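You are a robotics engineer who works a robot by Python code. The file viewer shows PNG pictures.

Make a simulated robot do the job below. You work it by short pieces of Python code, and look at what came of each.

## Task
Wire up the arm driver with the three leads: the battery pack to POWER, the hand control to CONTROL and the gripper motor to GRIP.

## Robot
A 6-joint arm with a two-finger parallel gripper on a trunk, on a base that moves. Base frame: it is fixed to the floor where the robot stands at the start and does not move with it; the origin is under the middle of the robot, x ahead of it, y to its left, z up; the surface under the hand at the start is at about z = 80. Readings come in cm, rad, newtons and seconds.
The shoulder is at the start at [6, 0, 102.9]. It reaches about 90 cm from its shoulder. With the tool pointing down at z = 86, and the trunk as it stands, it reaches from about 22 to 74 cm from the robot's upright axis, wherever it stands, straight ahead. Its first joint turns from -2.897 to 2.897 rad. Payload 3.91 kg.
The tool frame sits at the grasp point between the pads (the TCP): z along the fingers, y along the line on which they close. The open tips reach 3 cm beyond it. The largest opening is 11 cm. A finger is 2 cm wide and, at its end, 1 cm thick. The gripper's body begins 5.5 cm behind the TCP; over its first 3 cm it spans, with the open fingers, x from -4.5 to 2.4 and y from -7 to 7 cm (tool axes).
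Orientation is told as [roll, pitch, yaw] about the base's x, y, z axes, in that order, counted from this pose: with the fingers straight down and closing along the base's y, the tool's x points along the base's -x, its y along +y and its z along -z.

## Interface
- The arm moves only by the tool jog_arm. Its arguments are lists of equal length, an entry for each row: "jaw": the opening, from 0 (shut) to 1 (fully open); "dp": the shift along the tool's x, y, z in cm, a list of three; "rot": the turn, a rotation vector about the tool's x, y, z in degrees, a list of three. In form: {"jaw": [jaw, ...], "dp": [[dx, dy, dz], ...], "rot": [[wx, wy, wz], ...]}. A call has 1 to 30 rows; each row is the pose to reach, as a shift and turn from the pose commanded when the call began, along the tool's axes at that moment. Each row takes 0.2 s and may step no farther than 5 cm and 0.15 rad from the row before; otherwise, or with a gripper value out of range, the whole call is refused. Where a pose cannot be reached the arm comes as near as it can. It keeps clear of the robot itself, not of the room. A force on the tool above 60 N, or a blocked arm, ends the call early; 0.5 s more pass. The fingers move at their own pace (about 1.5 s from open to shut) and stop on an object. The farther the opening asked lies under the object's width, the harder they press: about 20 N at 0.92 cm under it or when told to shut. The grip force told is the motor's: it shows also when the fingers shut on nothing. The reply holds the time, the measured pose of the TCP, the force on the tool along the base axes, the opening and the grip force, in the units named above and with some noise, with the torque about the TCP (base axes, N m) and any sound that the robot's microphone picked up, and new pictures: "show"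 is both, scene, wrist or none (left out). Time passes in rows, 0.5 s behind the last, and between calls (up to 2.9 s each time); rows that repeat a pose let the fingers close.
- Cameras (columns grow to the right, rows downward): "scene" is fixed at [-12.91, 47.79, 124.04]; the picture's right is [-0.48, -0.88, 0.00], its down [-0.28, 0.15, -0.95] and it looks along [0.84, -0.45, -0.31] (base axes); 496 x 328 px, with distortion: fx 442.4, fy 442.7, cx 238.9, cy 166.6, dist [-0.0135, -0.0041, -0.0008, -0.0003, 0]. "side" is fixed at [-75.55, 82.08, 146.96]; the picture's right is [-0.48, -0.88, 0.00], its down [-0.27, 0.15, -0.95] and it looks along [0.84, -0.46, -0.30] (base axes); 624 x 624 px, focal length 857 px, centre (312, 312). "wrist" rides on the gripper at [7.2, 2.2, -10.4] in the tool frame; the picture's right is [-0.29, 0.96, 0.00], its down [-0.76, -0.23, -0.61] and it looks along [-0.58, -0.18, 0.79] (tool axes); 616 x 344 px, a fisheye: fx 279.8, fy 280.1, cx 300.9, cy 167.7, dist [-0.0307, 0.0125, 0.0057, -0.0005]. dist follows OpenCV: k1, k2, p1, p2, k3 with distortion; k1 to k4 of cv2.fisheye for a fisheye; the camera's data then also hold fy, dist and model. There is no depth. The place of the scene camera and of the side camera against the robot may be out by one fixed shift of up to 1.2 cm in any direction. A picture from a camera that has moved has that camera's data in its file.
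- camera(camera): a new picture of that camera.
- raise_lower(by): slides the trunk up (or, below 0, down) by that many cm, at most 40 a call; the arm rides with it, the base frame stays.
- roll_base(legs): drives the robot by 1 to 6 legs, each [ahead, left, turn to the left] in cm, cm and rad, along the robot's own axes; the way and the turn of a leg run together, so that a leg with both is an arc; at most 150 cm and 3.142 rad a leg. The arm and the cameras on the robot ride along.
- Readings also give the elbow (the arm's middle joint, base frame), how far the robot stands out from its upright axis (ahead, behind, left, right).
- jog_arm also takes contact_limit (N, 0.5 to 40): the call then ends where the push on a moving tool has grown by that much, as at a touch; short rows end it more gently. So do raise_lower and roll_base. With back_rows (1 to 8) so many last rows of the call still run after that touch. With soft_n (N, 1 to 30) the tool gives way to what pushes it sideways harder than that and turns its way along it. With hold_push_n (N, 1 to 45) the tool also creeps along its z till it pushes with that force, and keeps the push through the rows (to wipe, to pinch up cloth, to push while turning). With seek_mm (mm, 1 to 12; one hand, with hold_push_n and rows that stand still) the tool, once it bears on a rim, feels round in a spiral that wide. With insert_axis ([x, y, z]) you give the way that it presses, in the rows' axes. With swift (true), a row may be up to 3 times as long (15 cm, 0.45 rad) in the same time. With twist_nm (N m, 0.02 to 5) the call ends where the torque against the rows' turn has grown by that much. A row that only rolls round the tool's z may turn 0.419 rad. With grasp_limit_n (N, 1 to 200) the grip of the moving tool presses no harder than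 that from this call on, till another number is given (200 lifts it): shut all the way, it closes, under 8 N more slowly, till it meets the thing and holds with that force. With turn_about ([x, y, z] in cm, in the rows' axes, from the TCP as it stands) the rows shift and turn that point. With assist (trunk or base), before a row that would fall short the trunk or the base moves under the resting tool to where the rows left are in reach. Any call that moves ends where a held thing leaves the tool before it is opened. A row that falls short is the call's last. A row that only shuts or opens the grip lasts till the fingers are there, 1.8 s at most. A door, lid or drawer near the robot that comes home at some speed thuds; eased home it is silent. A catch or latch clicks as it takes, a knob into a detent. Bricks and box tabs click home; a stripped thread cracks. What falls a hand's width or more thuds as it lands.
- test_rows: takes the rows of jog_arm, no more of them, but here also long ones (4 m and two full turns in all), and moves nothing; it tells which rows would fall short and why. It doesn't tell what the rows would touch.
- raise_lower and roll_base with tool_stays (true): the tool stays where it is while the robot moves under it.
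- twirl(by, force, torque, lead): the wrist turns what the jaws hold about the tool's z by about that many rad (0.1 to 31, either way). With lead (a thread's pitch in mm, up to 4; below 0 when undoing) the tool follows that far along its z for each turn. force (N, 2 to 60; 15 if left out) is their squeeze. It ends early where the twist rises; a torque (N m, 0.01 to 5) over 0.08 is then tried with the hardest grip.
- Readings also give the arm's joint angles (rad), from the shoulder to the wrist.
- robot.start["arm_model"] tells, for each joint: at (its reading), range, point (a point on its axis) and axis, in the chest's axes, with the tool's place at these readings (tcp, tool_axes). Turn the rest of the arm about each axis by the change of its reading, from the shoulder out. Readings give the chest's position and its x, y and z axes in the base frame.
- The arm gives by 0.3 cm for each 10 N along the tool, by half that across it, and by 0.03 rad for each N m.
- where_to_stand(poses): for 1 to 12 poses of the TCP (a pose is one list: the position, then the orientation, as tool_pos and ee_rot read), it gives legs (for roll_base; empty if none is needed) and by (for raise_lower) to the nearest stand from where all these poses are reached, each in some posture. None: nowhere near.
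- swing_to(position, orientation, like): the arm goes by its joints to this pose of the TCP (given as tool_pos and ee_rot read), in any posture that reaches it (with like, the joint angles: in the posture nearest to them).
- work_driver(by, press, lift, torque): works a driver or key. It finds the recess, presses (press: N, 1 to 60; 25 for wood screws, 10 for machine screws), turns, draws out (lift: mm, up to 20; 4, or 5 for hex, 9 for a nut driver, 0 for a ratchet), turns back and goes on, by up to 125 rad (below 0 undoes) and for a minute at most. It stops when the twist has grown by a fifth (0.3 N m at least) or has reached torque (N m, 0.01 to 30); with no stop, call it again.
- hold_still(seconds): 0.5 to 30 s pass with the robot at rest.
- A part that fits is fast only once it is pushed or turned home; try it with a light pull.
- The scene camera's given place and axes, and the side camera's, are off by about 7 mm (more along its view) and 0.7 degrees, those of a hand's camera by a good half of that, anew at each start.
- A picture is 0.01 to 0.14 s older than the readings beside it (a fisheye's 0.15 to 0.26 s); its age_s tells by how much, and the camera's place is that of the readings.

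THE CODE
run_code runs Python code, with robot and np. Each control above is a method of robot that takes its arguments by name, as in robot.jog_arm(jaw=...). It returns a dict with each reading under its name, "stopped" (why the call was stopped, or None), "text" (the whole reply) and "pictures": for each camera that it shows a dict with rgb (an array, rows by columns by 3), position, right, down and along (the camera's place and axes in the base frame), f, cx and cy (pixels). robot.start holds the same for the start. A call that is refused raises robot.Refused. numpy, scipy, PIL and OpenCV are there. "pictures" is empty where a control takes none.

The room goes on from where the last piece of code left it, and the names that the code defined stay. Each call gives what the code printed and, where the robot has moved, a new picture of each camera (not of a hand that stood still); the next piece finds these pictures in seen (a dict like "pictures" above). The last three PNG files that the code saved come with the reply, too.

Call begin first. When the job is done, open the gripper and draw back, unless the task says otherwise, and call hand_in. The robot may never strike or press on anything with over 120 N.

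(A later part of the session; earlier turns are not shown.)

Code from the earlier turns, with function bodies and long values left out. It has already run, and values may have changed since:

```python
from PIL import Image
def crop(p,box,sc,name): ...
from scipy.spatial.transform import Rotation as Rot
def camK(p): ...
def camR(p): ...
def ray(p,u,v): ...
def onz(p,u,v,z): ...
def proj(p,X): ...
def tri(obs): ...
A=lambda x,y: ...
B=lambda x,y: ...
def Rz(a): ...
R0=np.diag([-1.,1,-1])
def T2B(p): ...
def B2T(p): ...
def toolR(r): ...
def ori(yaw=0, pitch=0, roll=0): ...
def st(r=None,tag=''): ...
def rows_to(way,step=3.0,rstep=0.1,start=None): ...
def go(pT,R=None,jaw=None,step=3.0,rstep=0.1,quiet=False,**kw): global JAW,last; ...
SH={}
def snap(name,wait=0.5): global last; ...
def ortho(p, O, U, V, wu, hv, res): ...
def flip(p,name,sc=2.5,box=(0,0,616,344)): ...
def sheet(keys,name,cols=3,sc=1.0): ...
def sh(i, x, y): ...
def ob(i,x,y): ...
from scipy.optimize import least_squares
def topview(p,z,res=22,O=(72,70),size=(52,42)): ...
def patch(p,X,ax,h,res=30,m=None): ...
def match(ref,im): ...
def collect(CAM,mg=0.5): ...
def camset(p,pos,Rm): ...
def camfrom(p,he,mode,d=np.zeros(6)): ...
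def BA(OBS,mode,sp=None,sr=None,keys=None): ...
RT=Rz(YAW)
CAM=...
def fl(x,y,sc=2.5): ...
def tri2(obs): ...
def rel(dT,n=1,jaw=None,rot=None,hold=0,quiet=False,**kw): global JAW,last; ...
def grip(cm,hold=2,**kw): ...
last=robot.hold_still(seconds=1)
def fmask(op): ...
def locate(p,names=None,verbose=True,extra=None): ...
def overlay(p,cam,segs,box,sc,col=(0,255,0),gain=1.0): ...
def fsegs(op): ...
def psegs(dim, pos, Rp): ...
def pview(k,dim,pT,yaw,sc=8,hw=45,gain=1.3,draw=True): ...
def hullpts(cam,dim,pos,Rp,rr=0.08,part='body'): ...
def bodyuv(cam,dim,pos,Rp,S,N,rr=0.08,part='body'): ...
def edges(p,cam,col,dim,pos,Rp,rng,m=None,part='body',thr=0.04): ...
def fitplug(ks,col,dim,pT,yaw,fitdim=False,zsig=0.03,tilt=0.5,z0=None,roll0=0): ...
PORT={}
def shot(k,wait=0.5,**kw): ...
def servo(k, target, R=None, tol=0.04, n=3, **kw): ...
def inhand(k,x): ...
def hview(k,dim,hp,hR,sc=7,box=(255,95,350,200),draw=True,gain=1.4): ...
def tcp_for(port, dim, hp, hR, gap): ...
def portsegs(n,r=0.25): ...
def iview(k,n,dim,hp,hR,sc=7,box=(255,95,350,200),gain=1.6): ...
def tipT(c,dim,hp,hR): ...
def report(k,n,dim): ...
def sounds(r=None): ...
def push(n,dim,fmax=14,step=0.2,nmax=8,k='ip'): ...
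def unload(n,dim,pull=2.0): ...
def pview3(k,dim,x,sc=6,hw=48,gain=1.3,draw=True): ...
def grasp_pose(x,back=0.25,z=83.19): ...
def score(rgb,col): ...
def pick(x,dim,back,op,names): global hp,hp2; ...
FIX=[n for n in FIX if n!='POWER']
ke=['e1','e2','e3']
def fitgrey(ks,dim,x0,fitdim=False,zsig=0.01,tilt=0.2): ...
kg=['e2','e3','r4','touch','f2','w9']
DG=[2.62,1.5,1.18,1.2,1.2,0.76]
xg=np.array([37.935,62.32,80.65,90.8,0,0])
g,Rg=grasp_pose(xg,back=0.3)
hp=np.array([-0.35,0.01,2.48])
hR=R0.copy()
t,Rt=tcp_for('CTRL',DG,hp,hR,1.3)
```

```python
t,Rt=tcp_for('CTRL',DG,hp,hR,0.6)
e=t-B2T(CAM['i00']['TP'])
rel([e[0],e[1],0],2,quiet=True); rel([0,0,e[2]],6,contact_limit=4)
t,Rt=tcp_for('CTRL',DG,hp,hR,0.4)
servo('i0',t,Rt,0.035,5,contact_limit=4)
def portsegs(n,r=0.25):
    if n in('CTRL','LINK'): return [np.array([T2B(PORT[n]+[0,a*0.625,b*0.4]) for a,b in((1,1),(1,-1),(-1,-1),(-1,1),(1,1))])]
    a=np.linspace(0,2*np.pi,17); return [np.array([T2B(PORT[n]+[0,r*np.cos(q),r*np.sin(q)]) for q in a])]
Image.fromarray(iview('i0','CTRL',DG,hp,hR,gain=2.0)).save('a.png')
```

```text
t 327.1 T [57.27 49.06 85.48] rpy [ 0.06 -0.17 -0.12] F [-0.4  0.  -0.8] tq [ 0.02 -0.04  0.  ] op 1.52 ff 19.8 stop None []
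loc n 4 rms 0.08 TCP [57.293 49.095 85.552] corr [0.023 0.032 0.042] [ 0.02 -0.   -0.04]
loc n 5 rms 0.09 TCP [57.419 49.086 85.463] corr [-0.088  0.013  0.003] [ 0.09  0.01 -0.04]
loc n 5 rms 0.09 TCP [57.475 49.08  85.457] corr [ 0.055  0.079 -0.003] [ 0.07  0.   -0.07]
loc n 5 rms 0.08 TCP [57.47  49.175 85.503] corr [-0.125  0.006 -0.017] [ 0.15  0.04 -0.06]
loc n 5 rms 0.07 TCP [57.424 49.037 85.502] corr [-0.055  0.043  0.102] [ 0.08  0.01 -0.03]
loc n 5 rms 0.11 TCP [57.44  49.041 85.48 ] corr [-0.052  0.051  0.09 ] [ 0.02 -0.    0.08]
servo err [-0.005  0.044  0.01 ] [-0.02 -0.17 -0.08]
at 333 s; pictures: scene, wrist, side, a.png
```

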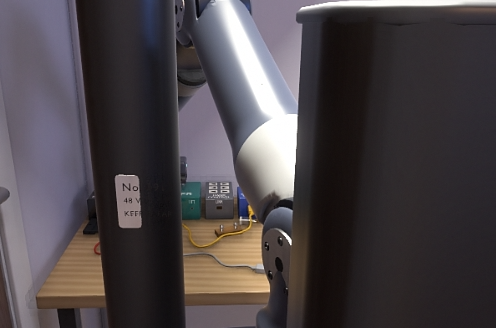

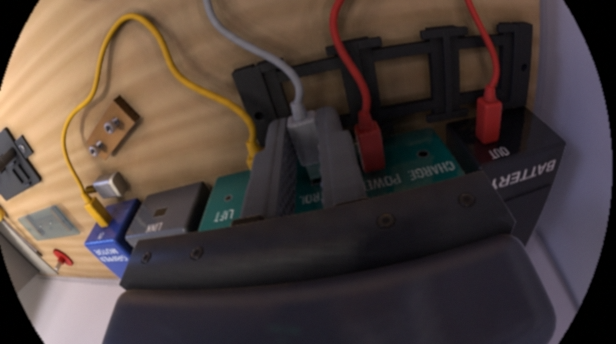

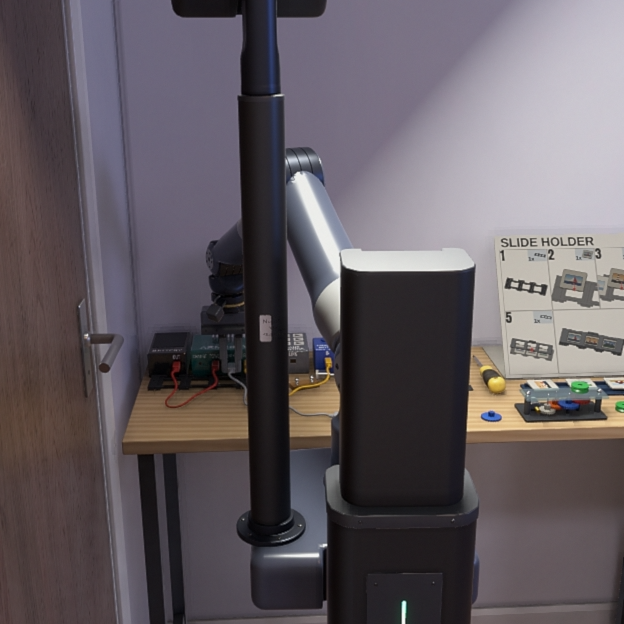

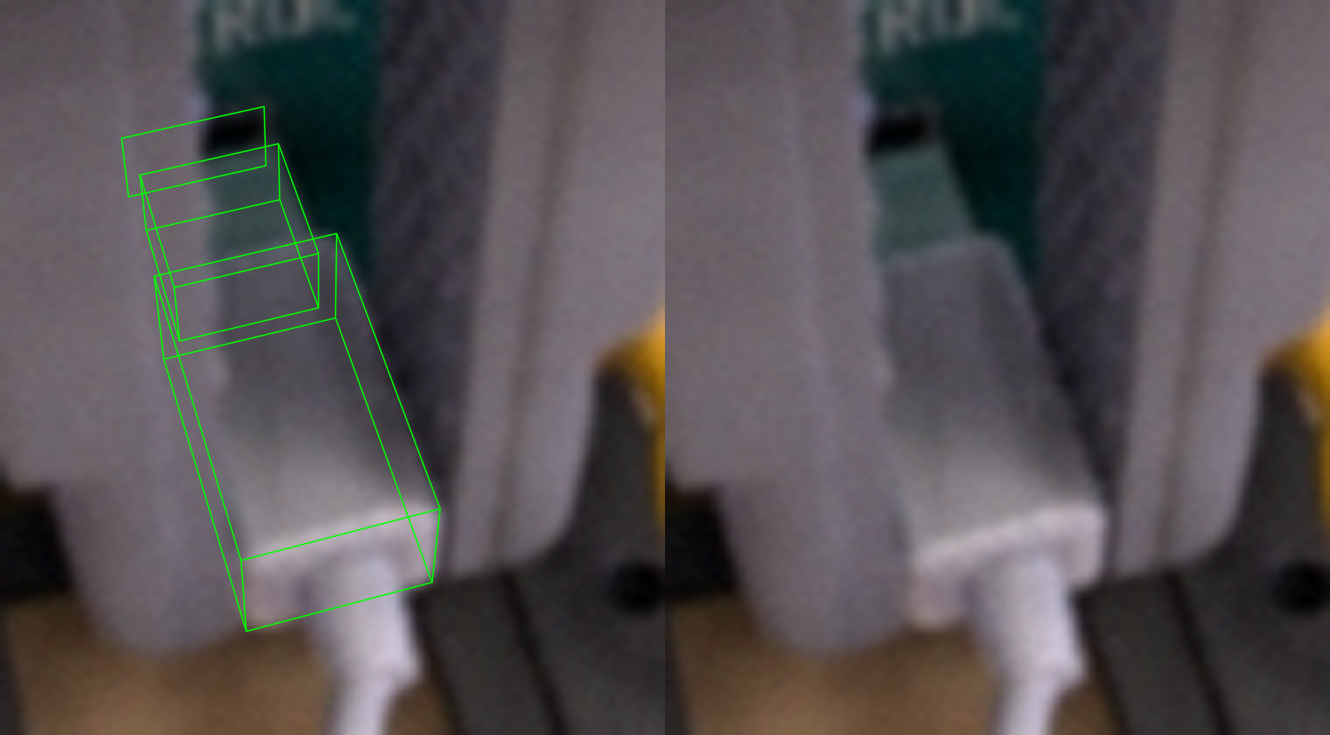

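```python
rel([0.9,0.04,0.0],9,contact_limit=5); sounds()
c=report('i1','CTRL',DG)
Image.fromarray(iview('i1','CTRL',DG,hp,hR,gain=2.2)).save('a.png')
```

```text
t 334.9 T [58.2  49.19 85.63] rpy [ 0.    0.23 -0.  ] F [-2.5  0.5  0.7] tq [0.01 0.04 0.01] op 1.52 ff 20.2 stop None []
loc n 9 rms 0.11 TCP [58.236 49.083 85.505] corr [ 0.022 -0.108 -0.125] [ 0.02 -0.    0.14]
tip-port [0.391 0.006 0.003] meanF [-2.6  0.3 -0.1] tq [0.01 0.05 0.01]
at 336 s; pictures: scene, wrist, side, a.png
```

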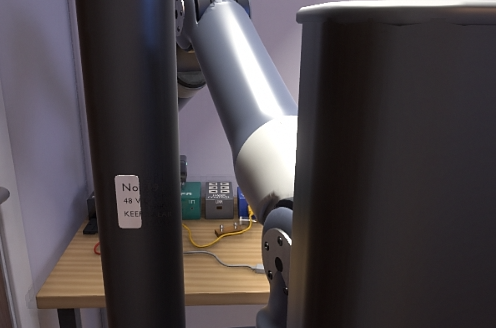

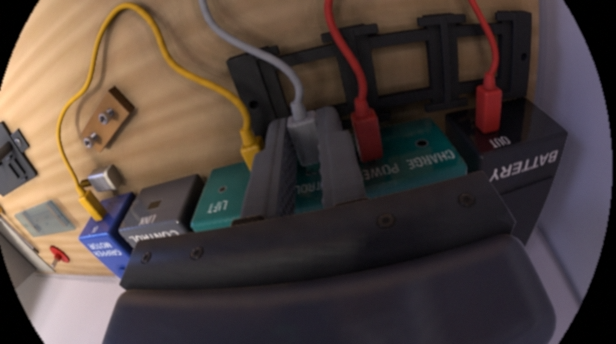

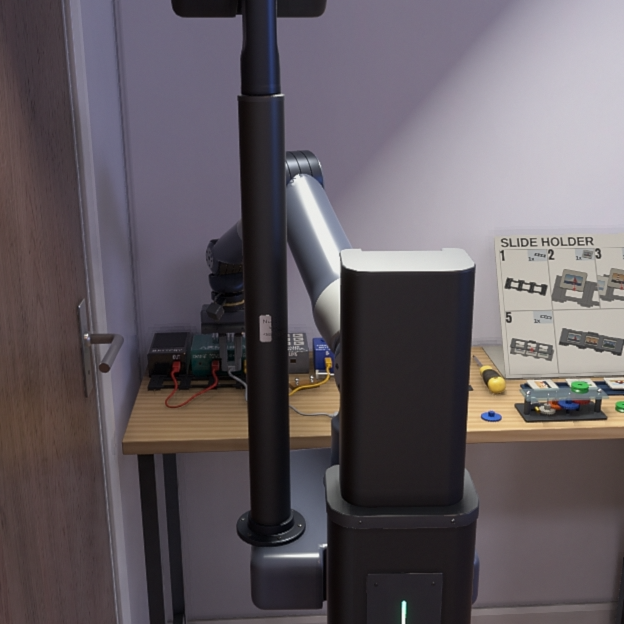

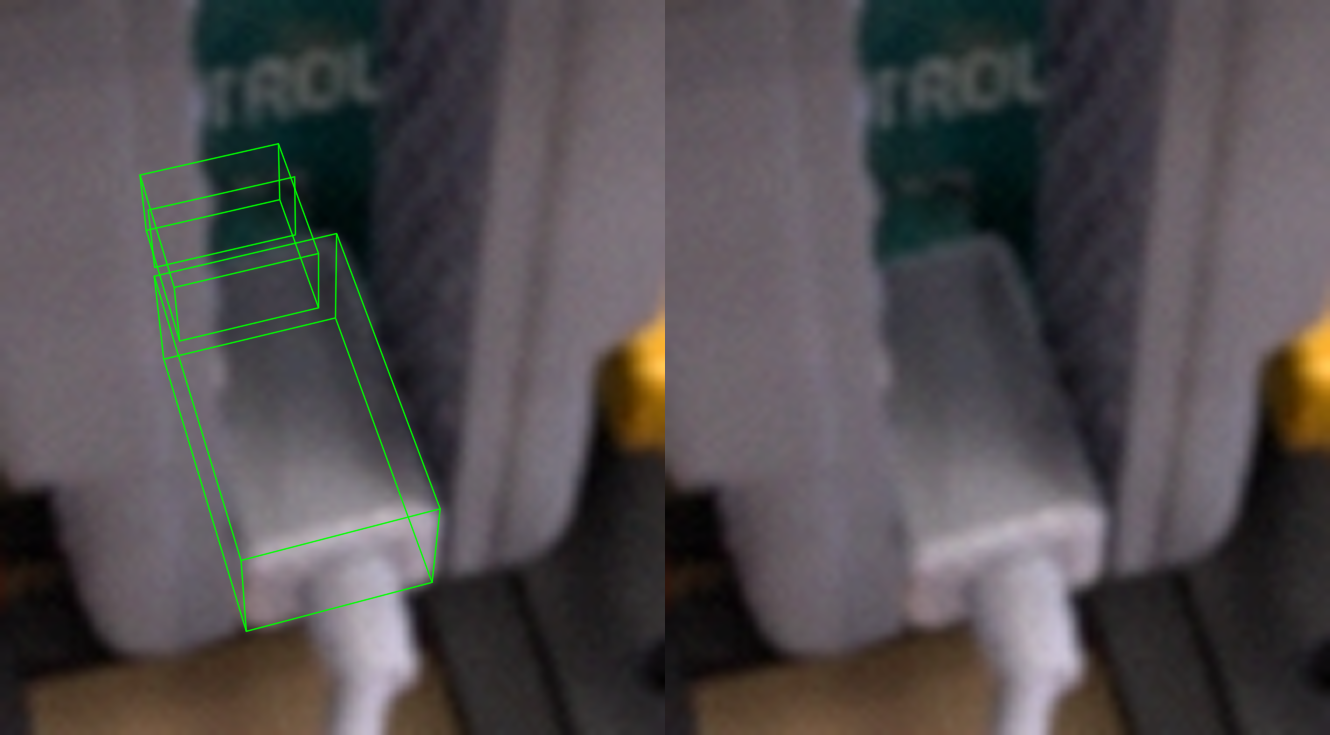

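```python
push('CTRL',DG,fmax=13,nmax=9)
Image.fromarray(iview('ip','CTRL',DG,hp,hR,gain=2.2)).save('a.png')
```

```text
loc n 9 rms 0.11 TCP [58.327 49.075 85.51 ] corr [ 0.087  0.037 -0.02 ] [ 0.04 -0.01  0.05]
tip-port [ 0.477 -0.     0.003] meanF [-4.5  0.3  0.8] tq [0.03 0.11 0.01]
loc n 8 rms 0.11 TCP [58.43  49.093 85.525] corr [ 0.022 -0.012 -0.105] [ 0.07 -0.01 -0.01]
tip-port [0.568 0.005 0.004] meanF [-6.9 -1.   1.6] tq [-0.02  0.12 -0.02]
loc n 8 rms 0.11 TCP [58.503 49.07  85.529] corr [-0.004  0.063 -0.141] [ 0.05 -0.01 -0.01]
tip-port [ 0.641 -0.002  0.008] meanF [-9.5  0.4  3.5] tq [0.04 0.11 0.  ]
loc n 8 rms 0.13 TCP [58.731 49.085 85.518] corr [-0.109  0.057  0.028] [ 0.05 -0.01 -0.02]
tip-port [0.874 0.002 0.003] meanF [-7.7 -1.3  2.7] tq [-0.02  0.09 -0.05]
>> heard: snap
loc n 8 rms 0.13 TCP [58.957 49.123 85.525] corr [-0.002 -0.005 -0.075] [ 0.05 -0.01  0.03]
tip-port [ 1.09   0.034 -0.001] meanF [-9.4 -2.   0.9] tq [-0.06  0.16  0.  ]
loc n 8 rms 0.12 TCP [58.972 49.103 85.539] corr [-0.005 -0.01  -0.071] [ 0.07 -0.01 -0.04]
tip-port [1.094 0.028 0.002] meanF [-14.4   0.9   1.8] tq [0.03 0.25 0.  ]
at 345 s; pictures: scene, wrist, side, a.png
```

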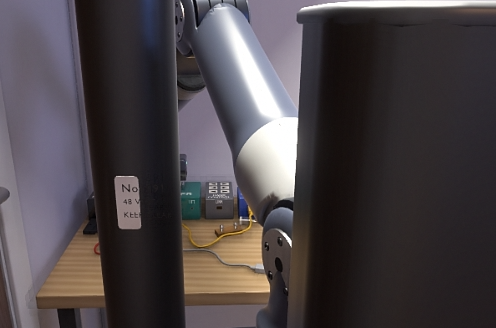

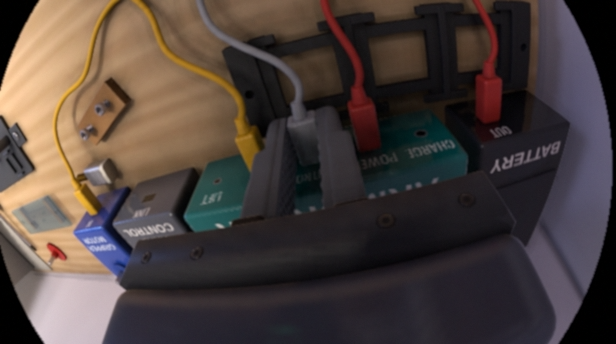

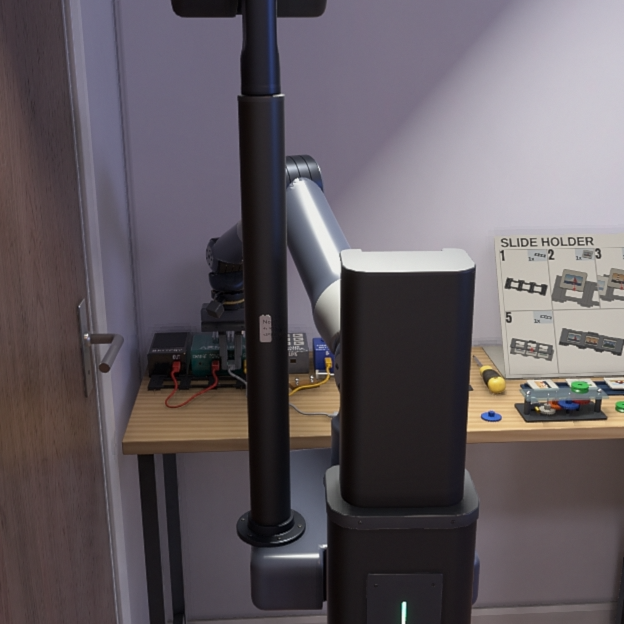

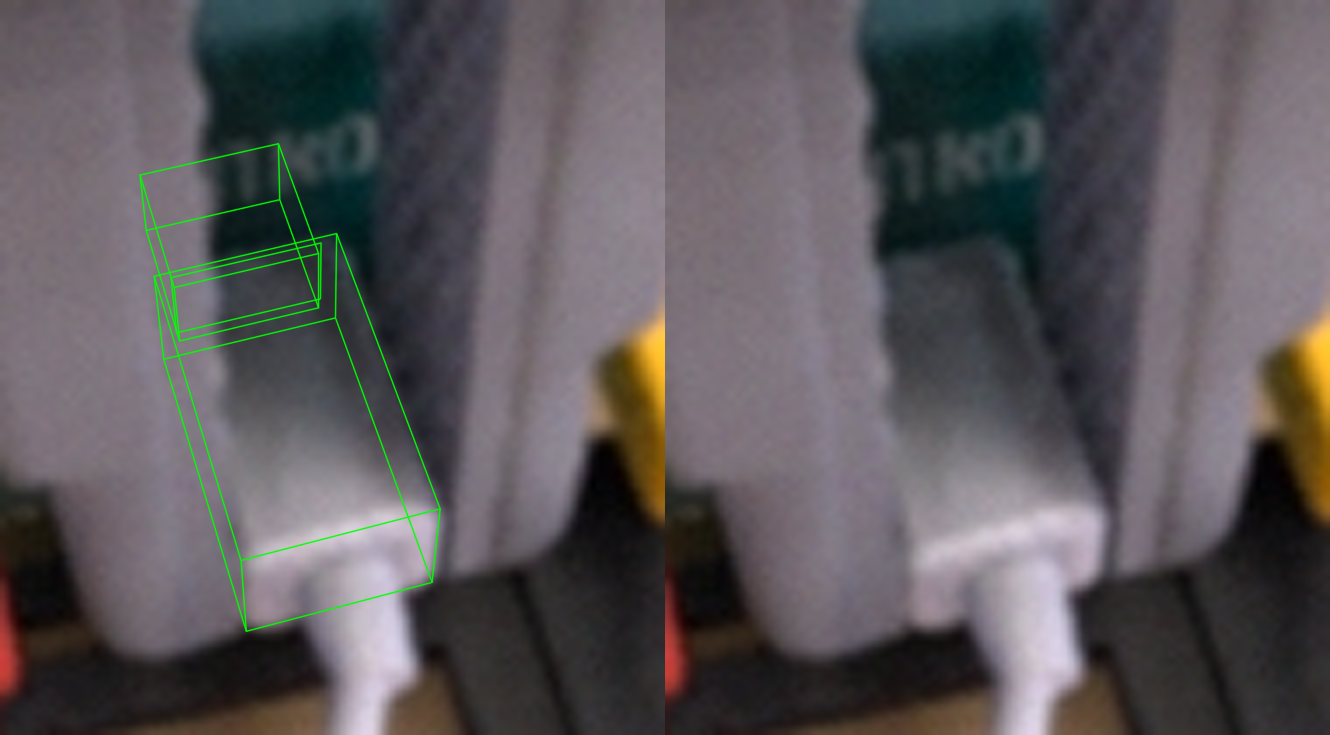

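```python
unload('CTRL',DG)
rel([0.05,0,0],1,hold=1,quiet=True)
grip(2.1,hold=3); sounds(); shot('r0')
rel([-0.1,0,4],8,contact_limit=5); shot('r1')
FIX=[n for n in FIX if n!='CTRL']
go([46,38,97],ori(0,0),jaw=2.1/11); grip(9); shot('o5')
flip(SH['o5'],'a.png',2.5)
Image.fromarray(topview(CAM['o5'],80.65,25,(64,62),(44,34))).save('b.png')
```

```text
loc n 8 rms 0.13 TCP [58.957 49.104 85.524] corr [-0.006 -0.015 -0.066] [ 0.01 -0.01  0.04]
tip-port [1.095 0.029 0.004] meanF [-7.3  0.6  0.8] tq [0.   0.16 0.04]
loc n 8 rms 0.13 TCP [58.94  49.112 85.503] corr [-0.001 -0.007 -0.067] [ 0.01 -0.02  0.04]
tip-port [ 1.093  0.034 -0.001] meanF [0.3 0.3 0.1] tq [-0.02  0.   -0.01]
loc n 8 rms 0.12 TCP [58.93  49.106 85.498] corr [-0.002 -0.009 -0.072] [ 0.   -0.01  0.06]
tip-port [1.093 0.032 0.006] meanF [ 3.9  0.5 -2.8] tq [ 0.03 -0.02  0.06]
 t 350.7 T [58.93 49.12 85.56] rpy [-0.    0.23  0.17] F [ 0.9  0.5 -0.4] tq [0.01 0.03 0.02] op 2.12 ff 0.0 stop None []
loc n 8 rms 0.13 TCP [58.927 49.1   85.489] corr [-0.005 -0.015 -0.071] [ 0.02 -0.01 -0.04]
 t 353.3 T [58.93 49.14 89.63] rpy [0.   0.11 0.17] F [-0.2 -0.1 -0.2] tq [ 0.01 -0.02  0.  ] op 2.12 ff 0.0 stop None []
loc n 10 rms 0.17 TCP [58.886 49.114 89.54 ] corr [-0.041  0.012 -0.1  ] [ 0.03 -0.   -0.02]
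 t 355.7 T [45.82 38.11 96.96] rpy [ 0.11  0.06 -0.35] F [-0.2  0.   0.1] tq [ 0.02 -0.04 -0.01] op 2.12 ff 0.0 stop None []
 t 357.2 T [45.85 38.1  97.  ] rpy [-0.    0.17 -0.35] F [-0.  -0.2 -0.2] tq [ 0.01 -0.   -0.01] op 8.97 ff 0.0 stop None []
loc n 5 rms 0.05 TCP [45.83  38.136 96.934] corr [-0.016  0.037 -0.066] [-0.01  0.01  0.01]
at 358 s; pictures: scene, wrist, side, a.png, b.png
```

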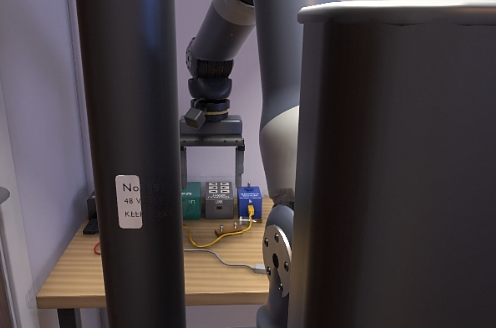

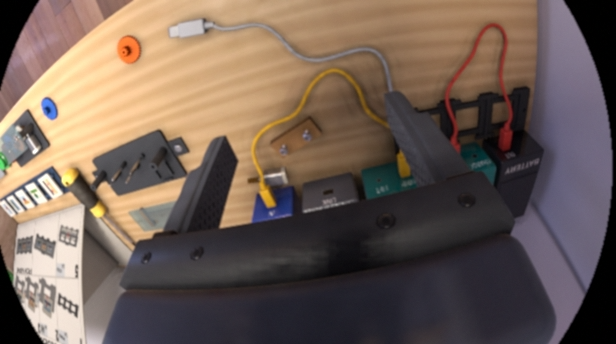

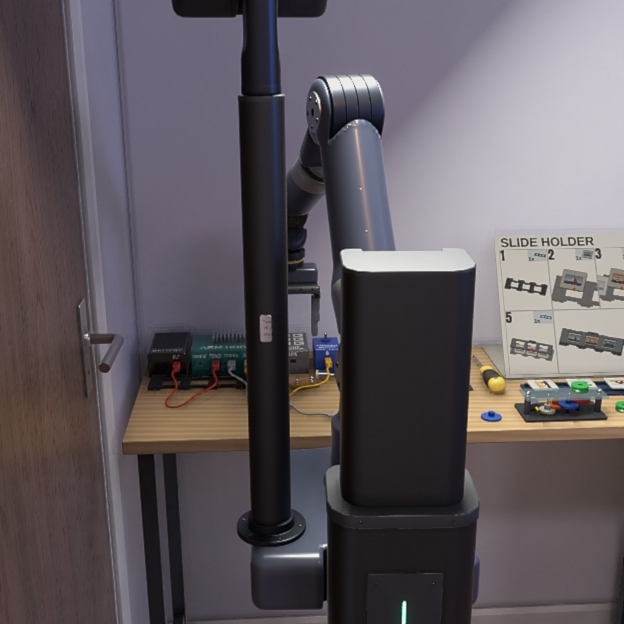

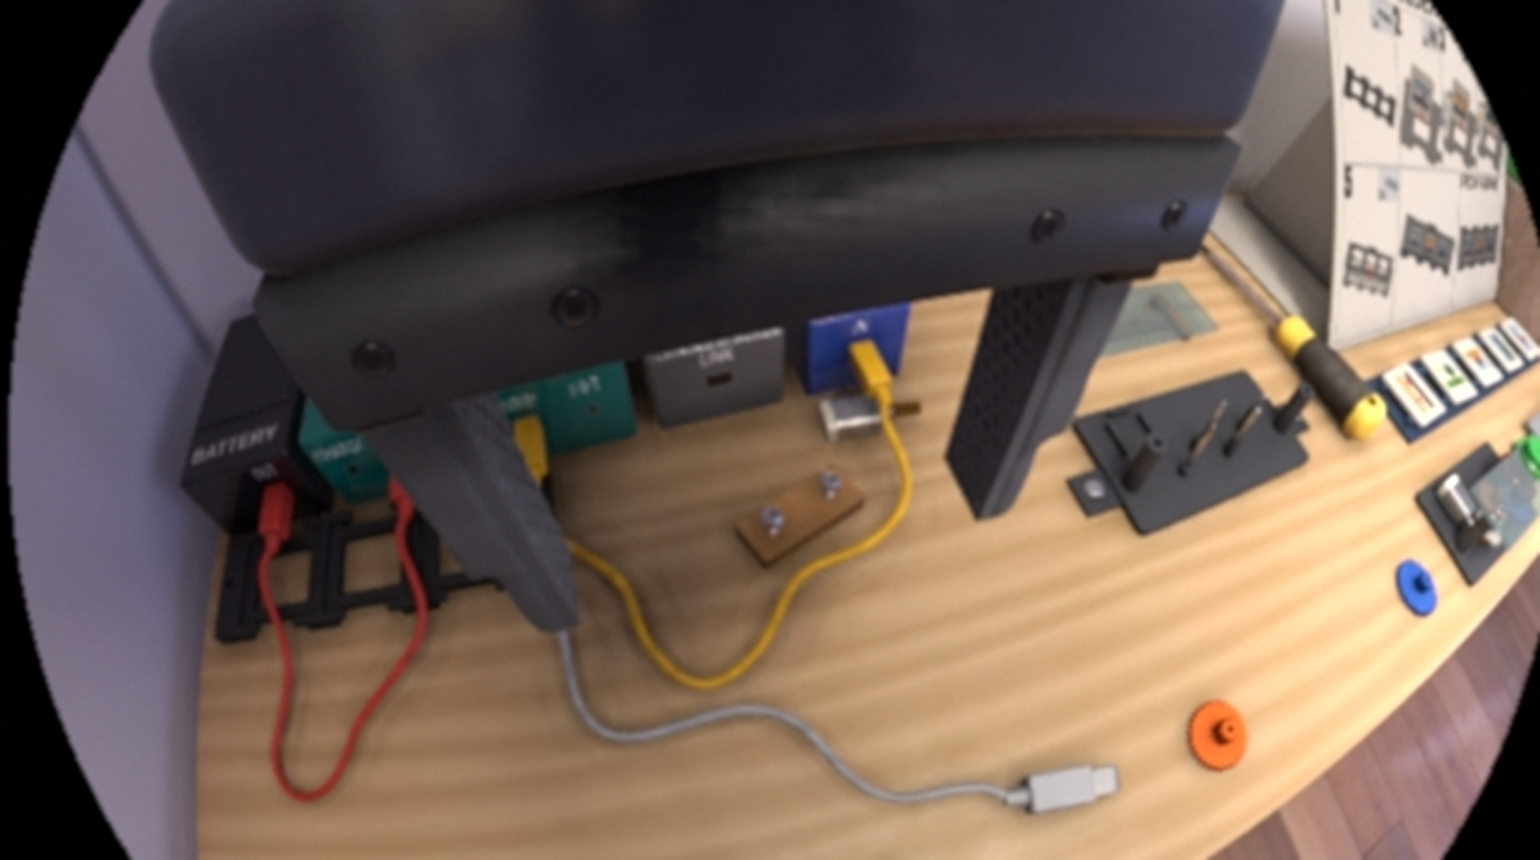

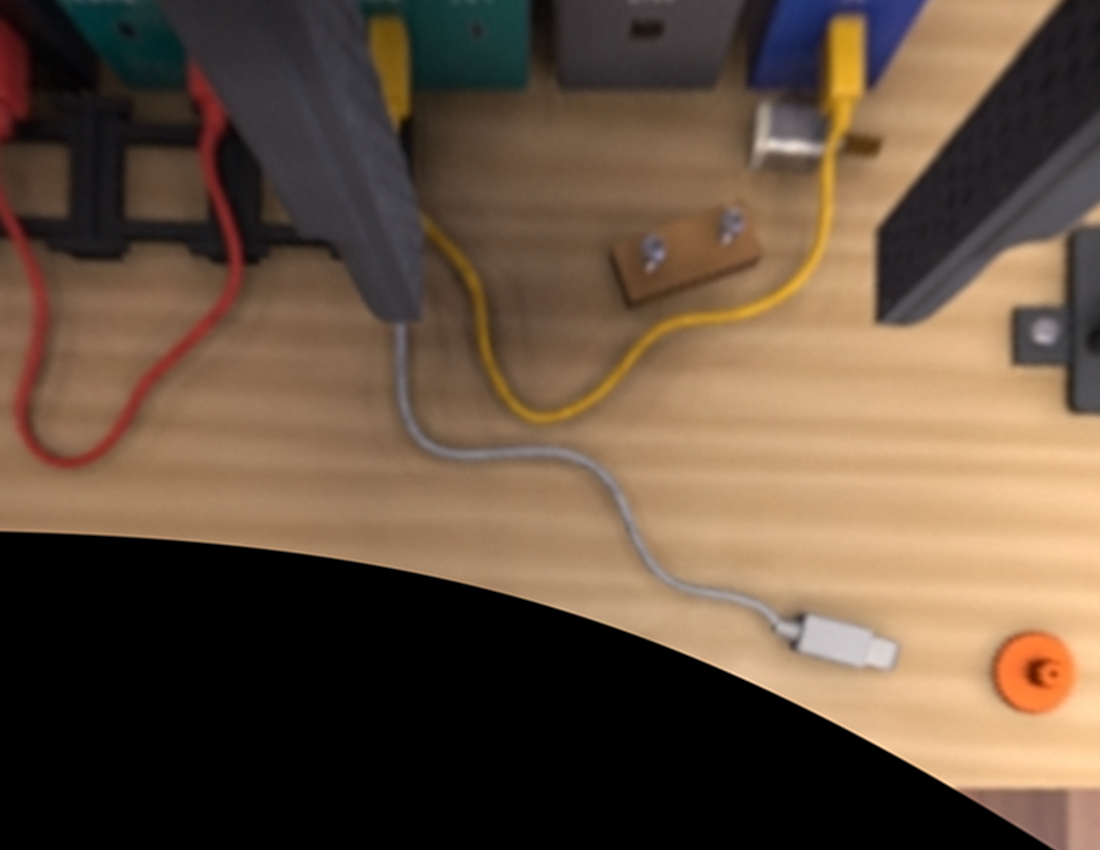

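```python
SH['greyL']=SH['i0']
go([41,31,89],ori(-5,20),jaw=8/11); shot('e4')
go([39,30,88],ori(-50)); shot('e5')
go([38.4,29.2,86.5],ori(-104),jaw=3.2/11); grip(3.2); shot('e6')
ke=['e4','e5','e6']
xg=fitgrey(ke,DG,[38.35,28.8,80.65,-104,0,0],False,zsig=0.02,tilt=1)
Image.fromarray(np.vstack([np.hstack([pview3(k,DG,xg,6,48,draw=d,gain=1.0) for k in ke]) for d in(0,1)])).save('a.png')
```

```text
t 359.6 T [40.99 31.02 88.68] rpy [ -0.23 -20.34  -4.82] F [ 0.  -0.5  0.3] tq [-0.02  0.01 -0.04] op 7.99 ff 0.1 stop None []
loc n 4 rms 0.17 TCP [40.977 31.054 88.66 ] corr [-0.021  0.032 -0.02 ] [0.   0.   0.01]
 t 362.4 T [38.89 29.97 88.14] rpy [ -0.23   0.23 -50.14] F [ 0.2  0.3 -0.3] tq [ 0.    0.   -0.03] op 7.99 ff 0.0 stop None []
loc n 3 rms 0.11 TCP [38.934 29.973 88.205] corr [ 0.019  0.068 -0.015] [-0.    0.    0.01]
 t 365.2 T [38.47 29.24 86.37] rpy [  -0.06    0.11 -104.22] F [ 1.1 -0.4  0.4] tq [0.01 0.02 0.01] op 3.21 ff 0.0 stop None []
 t 365.8 T [38.47 29.24 86.38] rpy [  -0.06    0.11 -104.11] F [-0.2 -0.3  0.3] tq [ 0.02 -0.    0.02] op 3.21 ff 0.2 stop None []
few landmarks []
plug [38.385 28.775 80.579] ypr [-104.5    1.3    1.3] dim [2.621 1.504 1.181 1.201 1.199 0.76 ] n 182 med px 0.26
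at 366 s; pictures: scene, wrist, side, a.png
```

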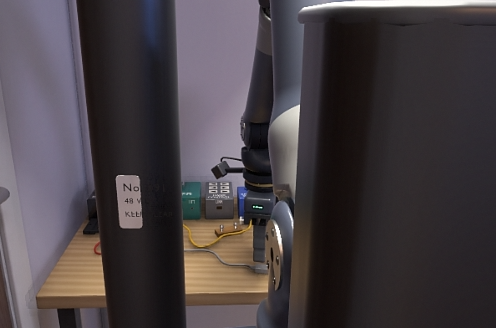

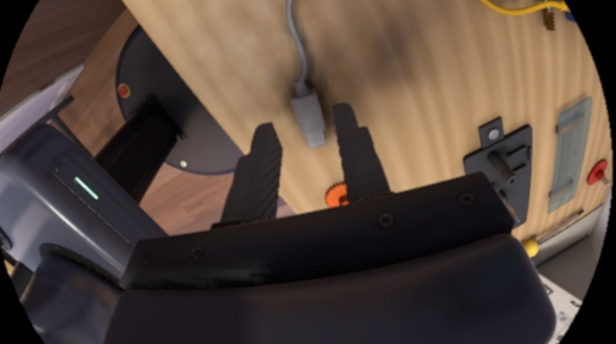

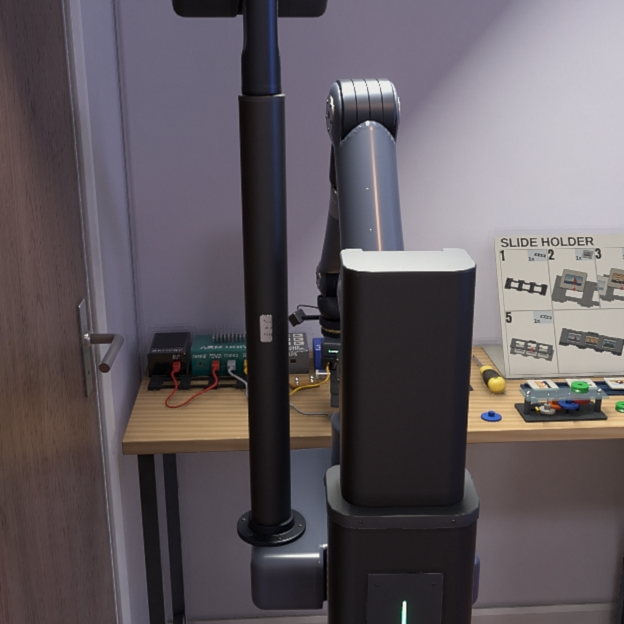

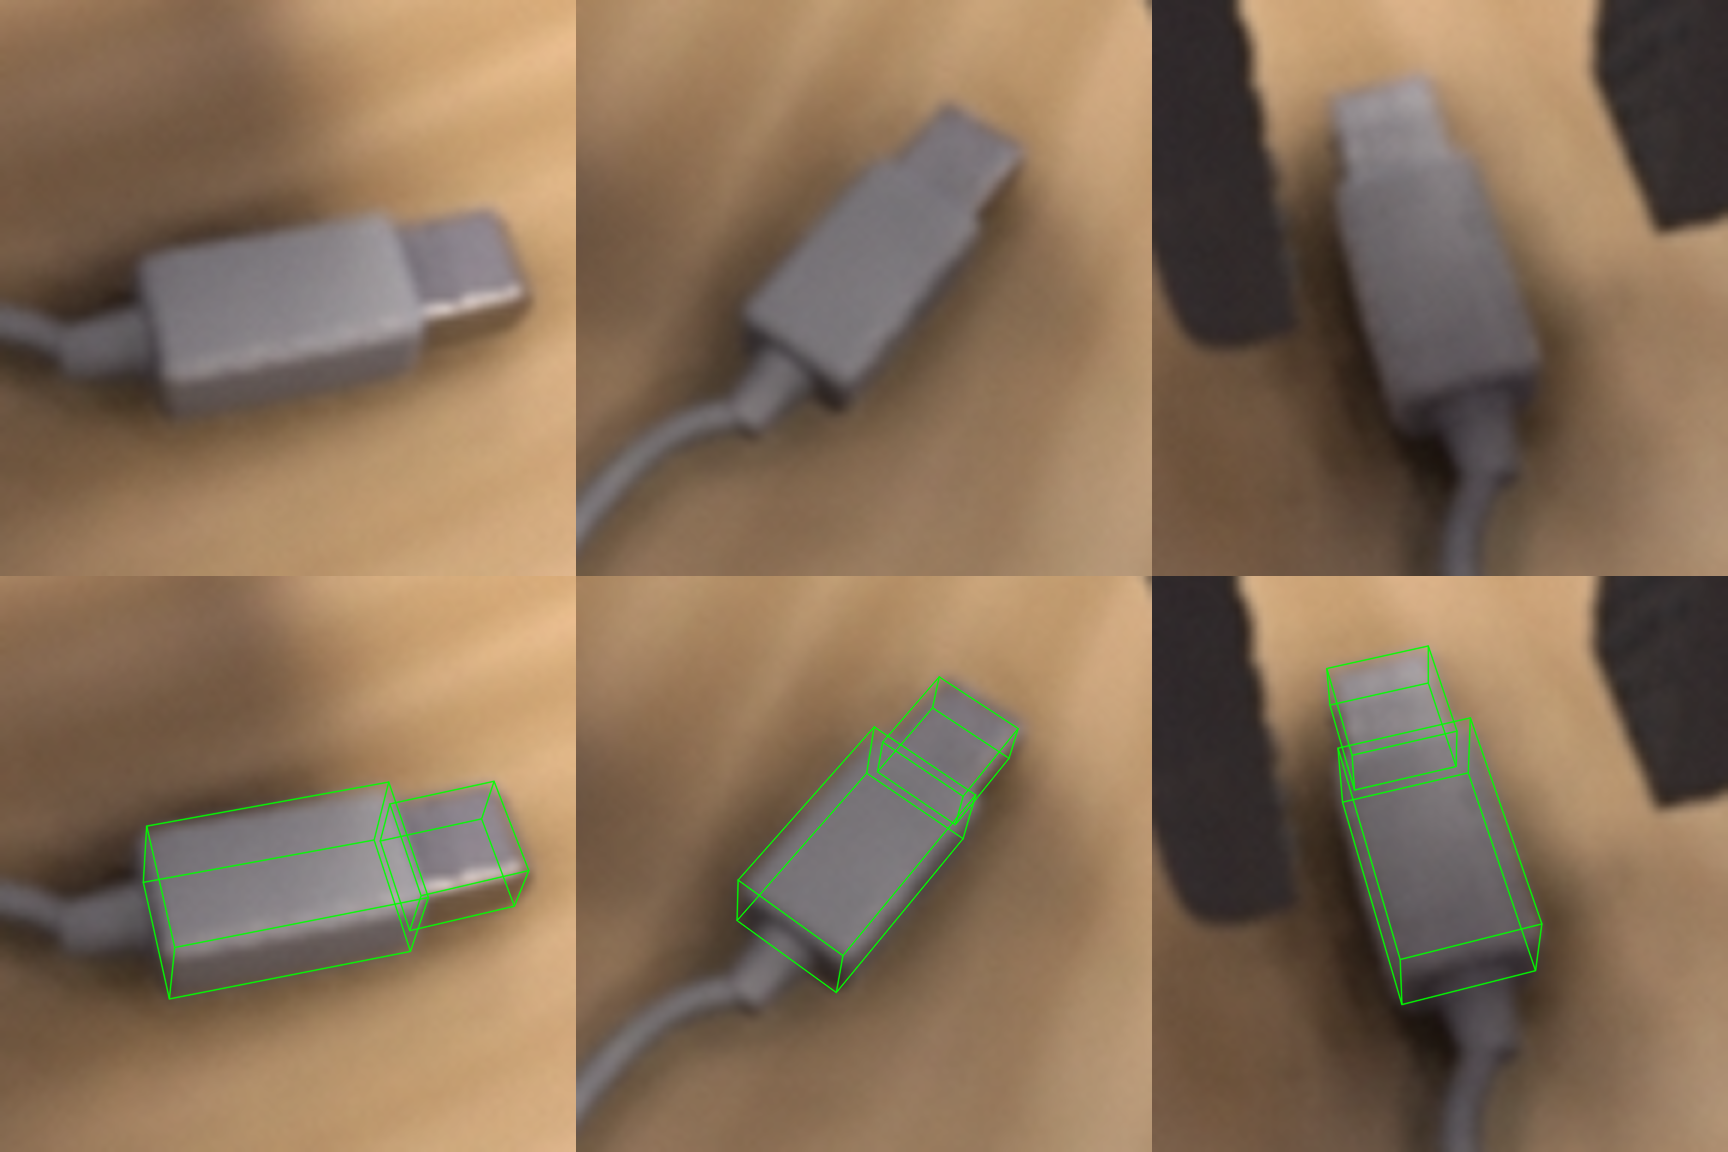

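```python
xg=np.array([38.385,28.79,80.65,-104.5,0,0])
g,Rg=grasp_pose(xg,back=0.33)
go(g+[0,0,1.5],Rg,jaw=3.1/11); go(g+[0,0,0.4],Rg,step=0.3,contact_limit=4)
rel([0,0,-0.9],12,contact_limit=2.5); shot('tch')
rel([0,0,0.14],1,hold=1); shot('g1')
grip(0,hold=3); shot('g2')
print(inhand('g1',xg)[0],inhand('g2',xg)[0])
rel([0,0,3],5); shot('g3')
hp=np.array([-0.35,0.01,2.49])
Image.fromarray(np.vstack([np.hstack([hview(k,DG,hp,R0,sc=6) for k in ['tch','g1','g2']]),np.hstack([hview('g3',DG,hp,R0,sc=6),hview('g3',DG,hp,R0,sc=6,draw=False),hview('greyL',DG,hp,R0,sc=6,draw=False)])])).save('a.png')
```

```text
t 367.1 T [38.46 29.11 84.69] rpy [  -0.06    0.   -104.74] F [-0.6 -0.1  0. ] tq [ 0.01 -0.02  0.02] op 3.1 ff 0.0 stop None []
 t 368.3 T [38.47 29.13 83.69] rpy [   0.29    0.   -104.05] F [ 0.2 -0.5  0. ] tq [-0.01  0.    0.02] op 3.1 ff 0.1 stop None []
 t 370.8 T [38.6  29.02 82.96] rpy [   0.29    0.   -104.05] F [ 0.3 -0.4  0.7] tq [ 0.   -0.01  0.  ] op 3.1 ff 0.1 stop stopped in row 10: the force on the tool changed by as much as was asked; the commanded pose now lies on the row's line, as far along as the tool got []
few landmarks []
 t 372.0 T [38.48 29.02 83.09] rpy [   0.29    0.   -104.05] F [ 0.3  0.8 -0.6] tq [ 0.01 -0.02  0.01] op 3.1 ff 0.2 stop None []
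few landmarks []
 t 373.9 T [38.52 29.05 83.22] rpy [   0.29    0.   -104.05] F [0.1 0.4 0.2] tq [ 0.05 -0.01  0.01] op 1.54 ff 19.7 stop None []
few landmarks []
[-0.249 -0.066  2.44 ] [-0.283 -0.078  2.57 ]
 t 375.7 T [38.39 29.04 86.09] rpy [   0.29    0.   -104.05] F [0.3 0.9 0.1] tq [ 0.03 -0.01 -0.01] op 1.54 ff 20.0 stop None []
few landmarks []
at 376 s; pictures: scene, wrist, side, a.png
```

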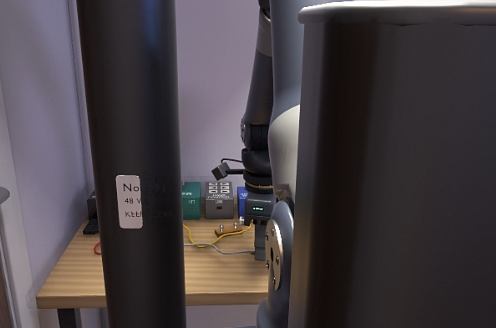

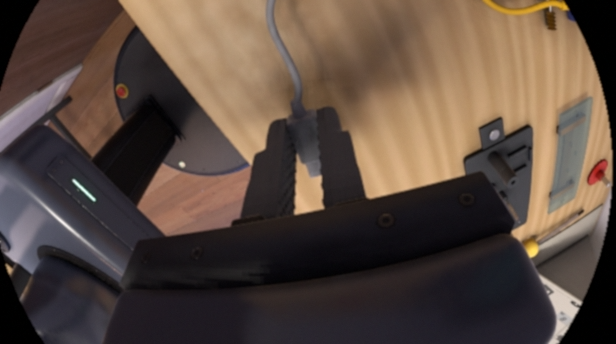

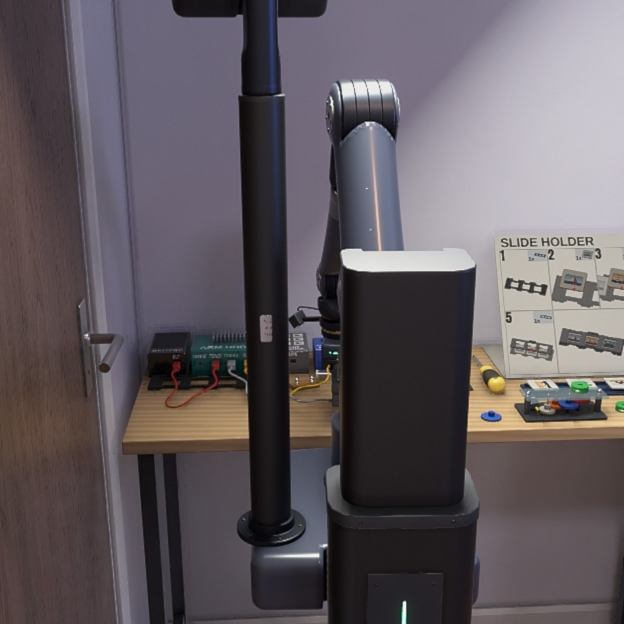

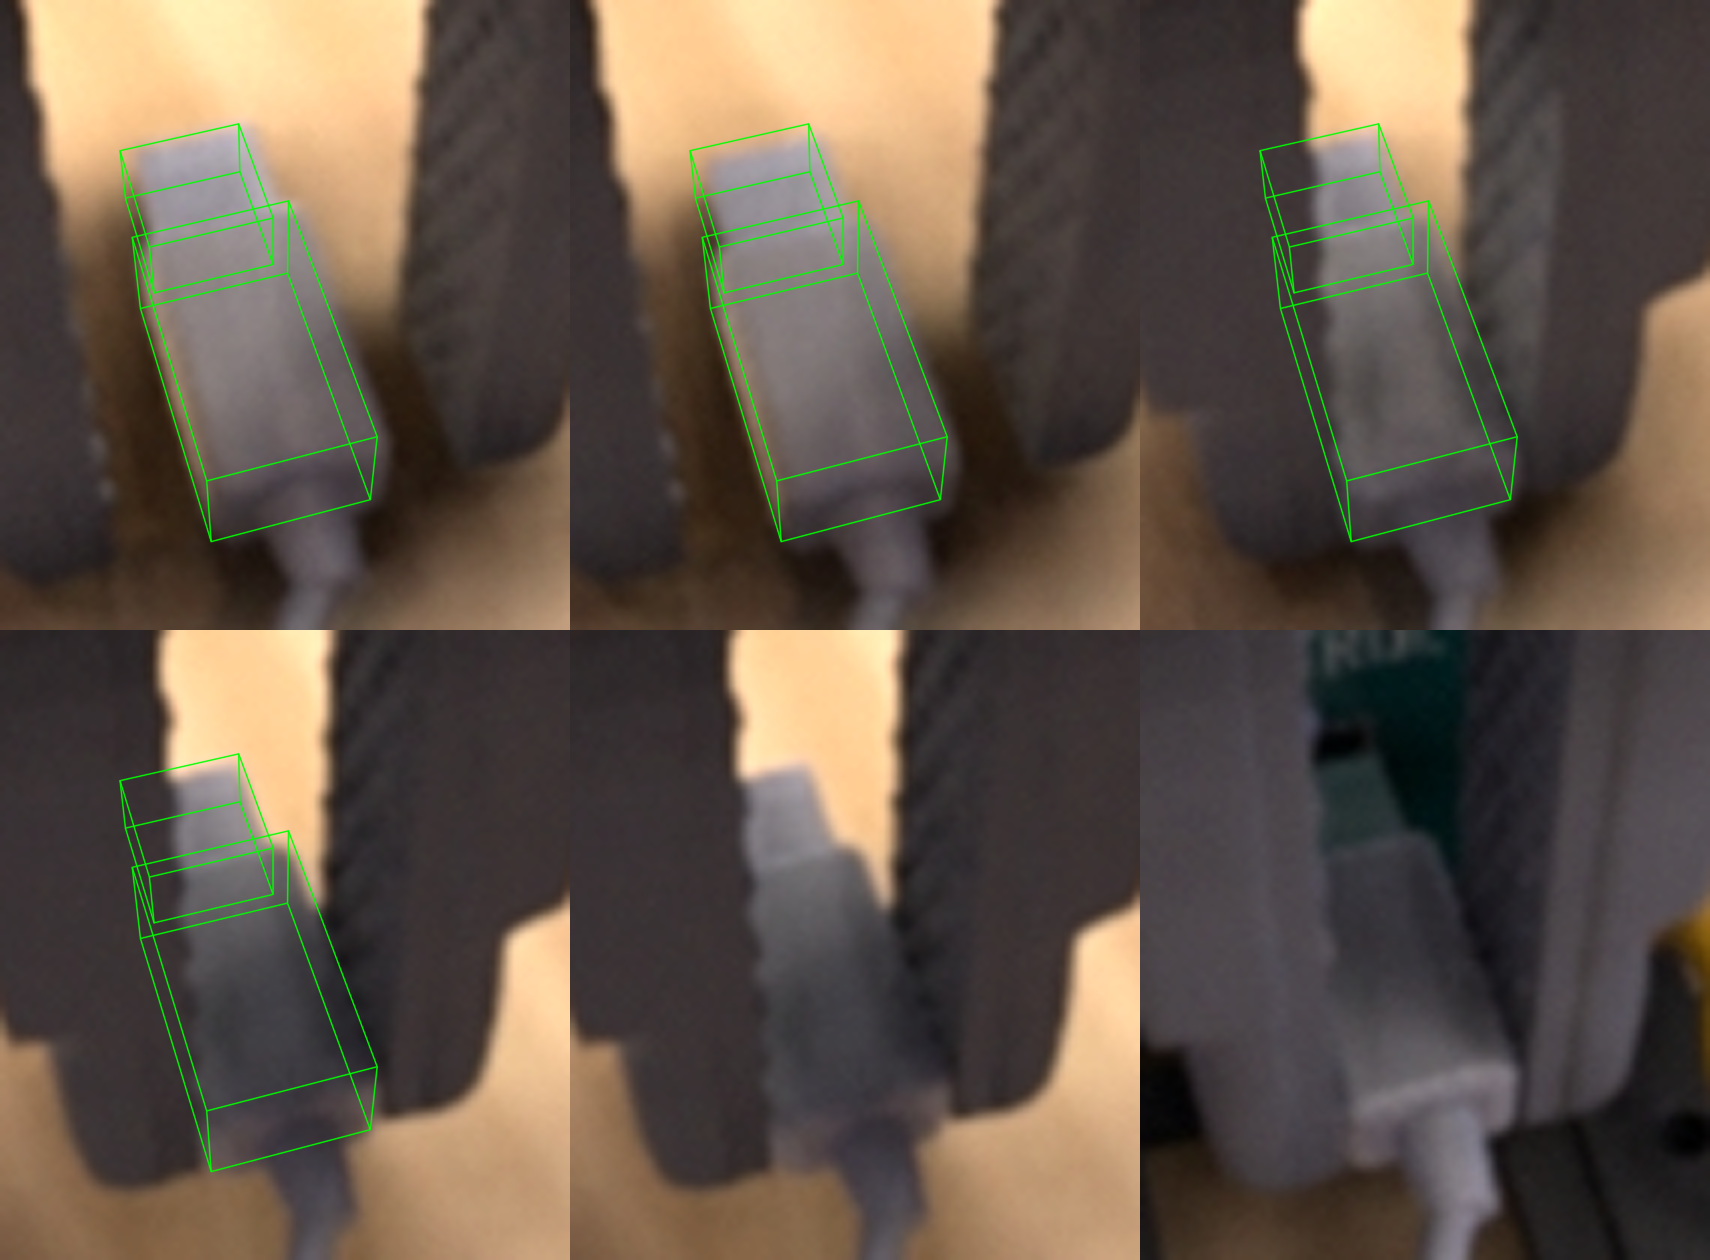

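```python
hp=np.array([-0.25,0.01,2.50]); hR=R0.copy()
t,Rt=tcp_for('LINK',DG,hp,hR,0.6); print(t)
go([41,30.5,90],ori(-90),step=1.0,rstep=0.07)
go([49,33,91],ori(-45),step=1.0,rstep=0.07)
go(t+[-0.3,0,4.5],Rt,step=1.0,rstep=0.07)
go(t+[0,0,2],Rt,step=0.5); shot('i00')
flip(SH['i00'],'b.png',2)
```

```text
[57.335 36.485 85.51 ]
 t 377.7 T [40.89 30.56 90.03] rpy [ -0.4    0.17 -90.13] F [ 0.7 -0.5 -0.5] tq [0.   0.01 0.02] op 1.54 ff 19.8 stop None []
 t 380.5 T [49.14 33.   91.06] rpy [  0.06  -0.29 -44.64] F [-0.6  0.2  0.4] tq [-0.   -0.01 -0.02] op 1.53 ff 20.3 stop None []
 t 383.7 T [57.05 36.5  90.02] rpy [ 0.06  0.   -0.58] F [ 0.3  0.6 -0.9] tq [-0.01 -0.02  0.01] op 1.53 ff 19.8 stop None []
 t 385.2 T [57.23 36.42 87.28] rpy [ 0.11  0.06 -0.12] F [ 0.3  0.  -0.2] tq [ 0.02 -0.02 -0.03] op 1.53 ff 19.8 stop None []
loc n 9 rms 0.14 TCP [57.257 36.305 87.34 ] corr [ 0.035 -0.111  0.03 ] [ 0.02 -0.01  0.04]
at 386 s; pictures: scene, wrist, side, b.png
```

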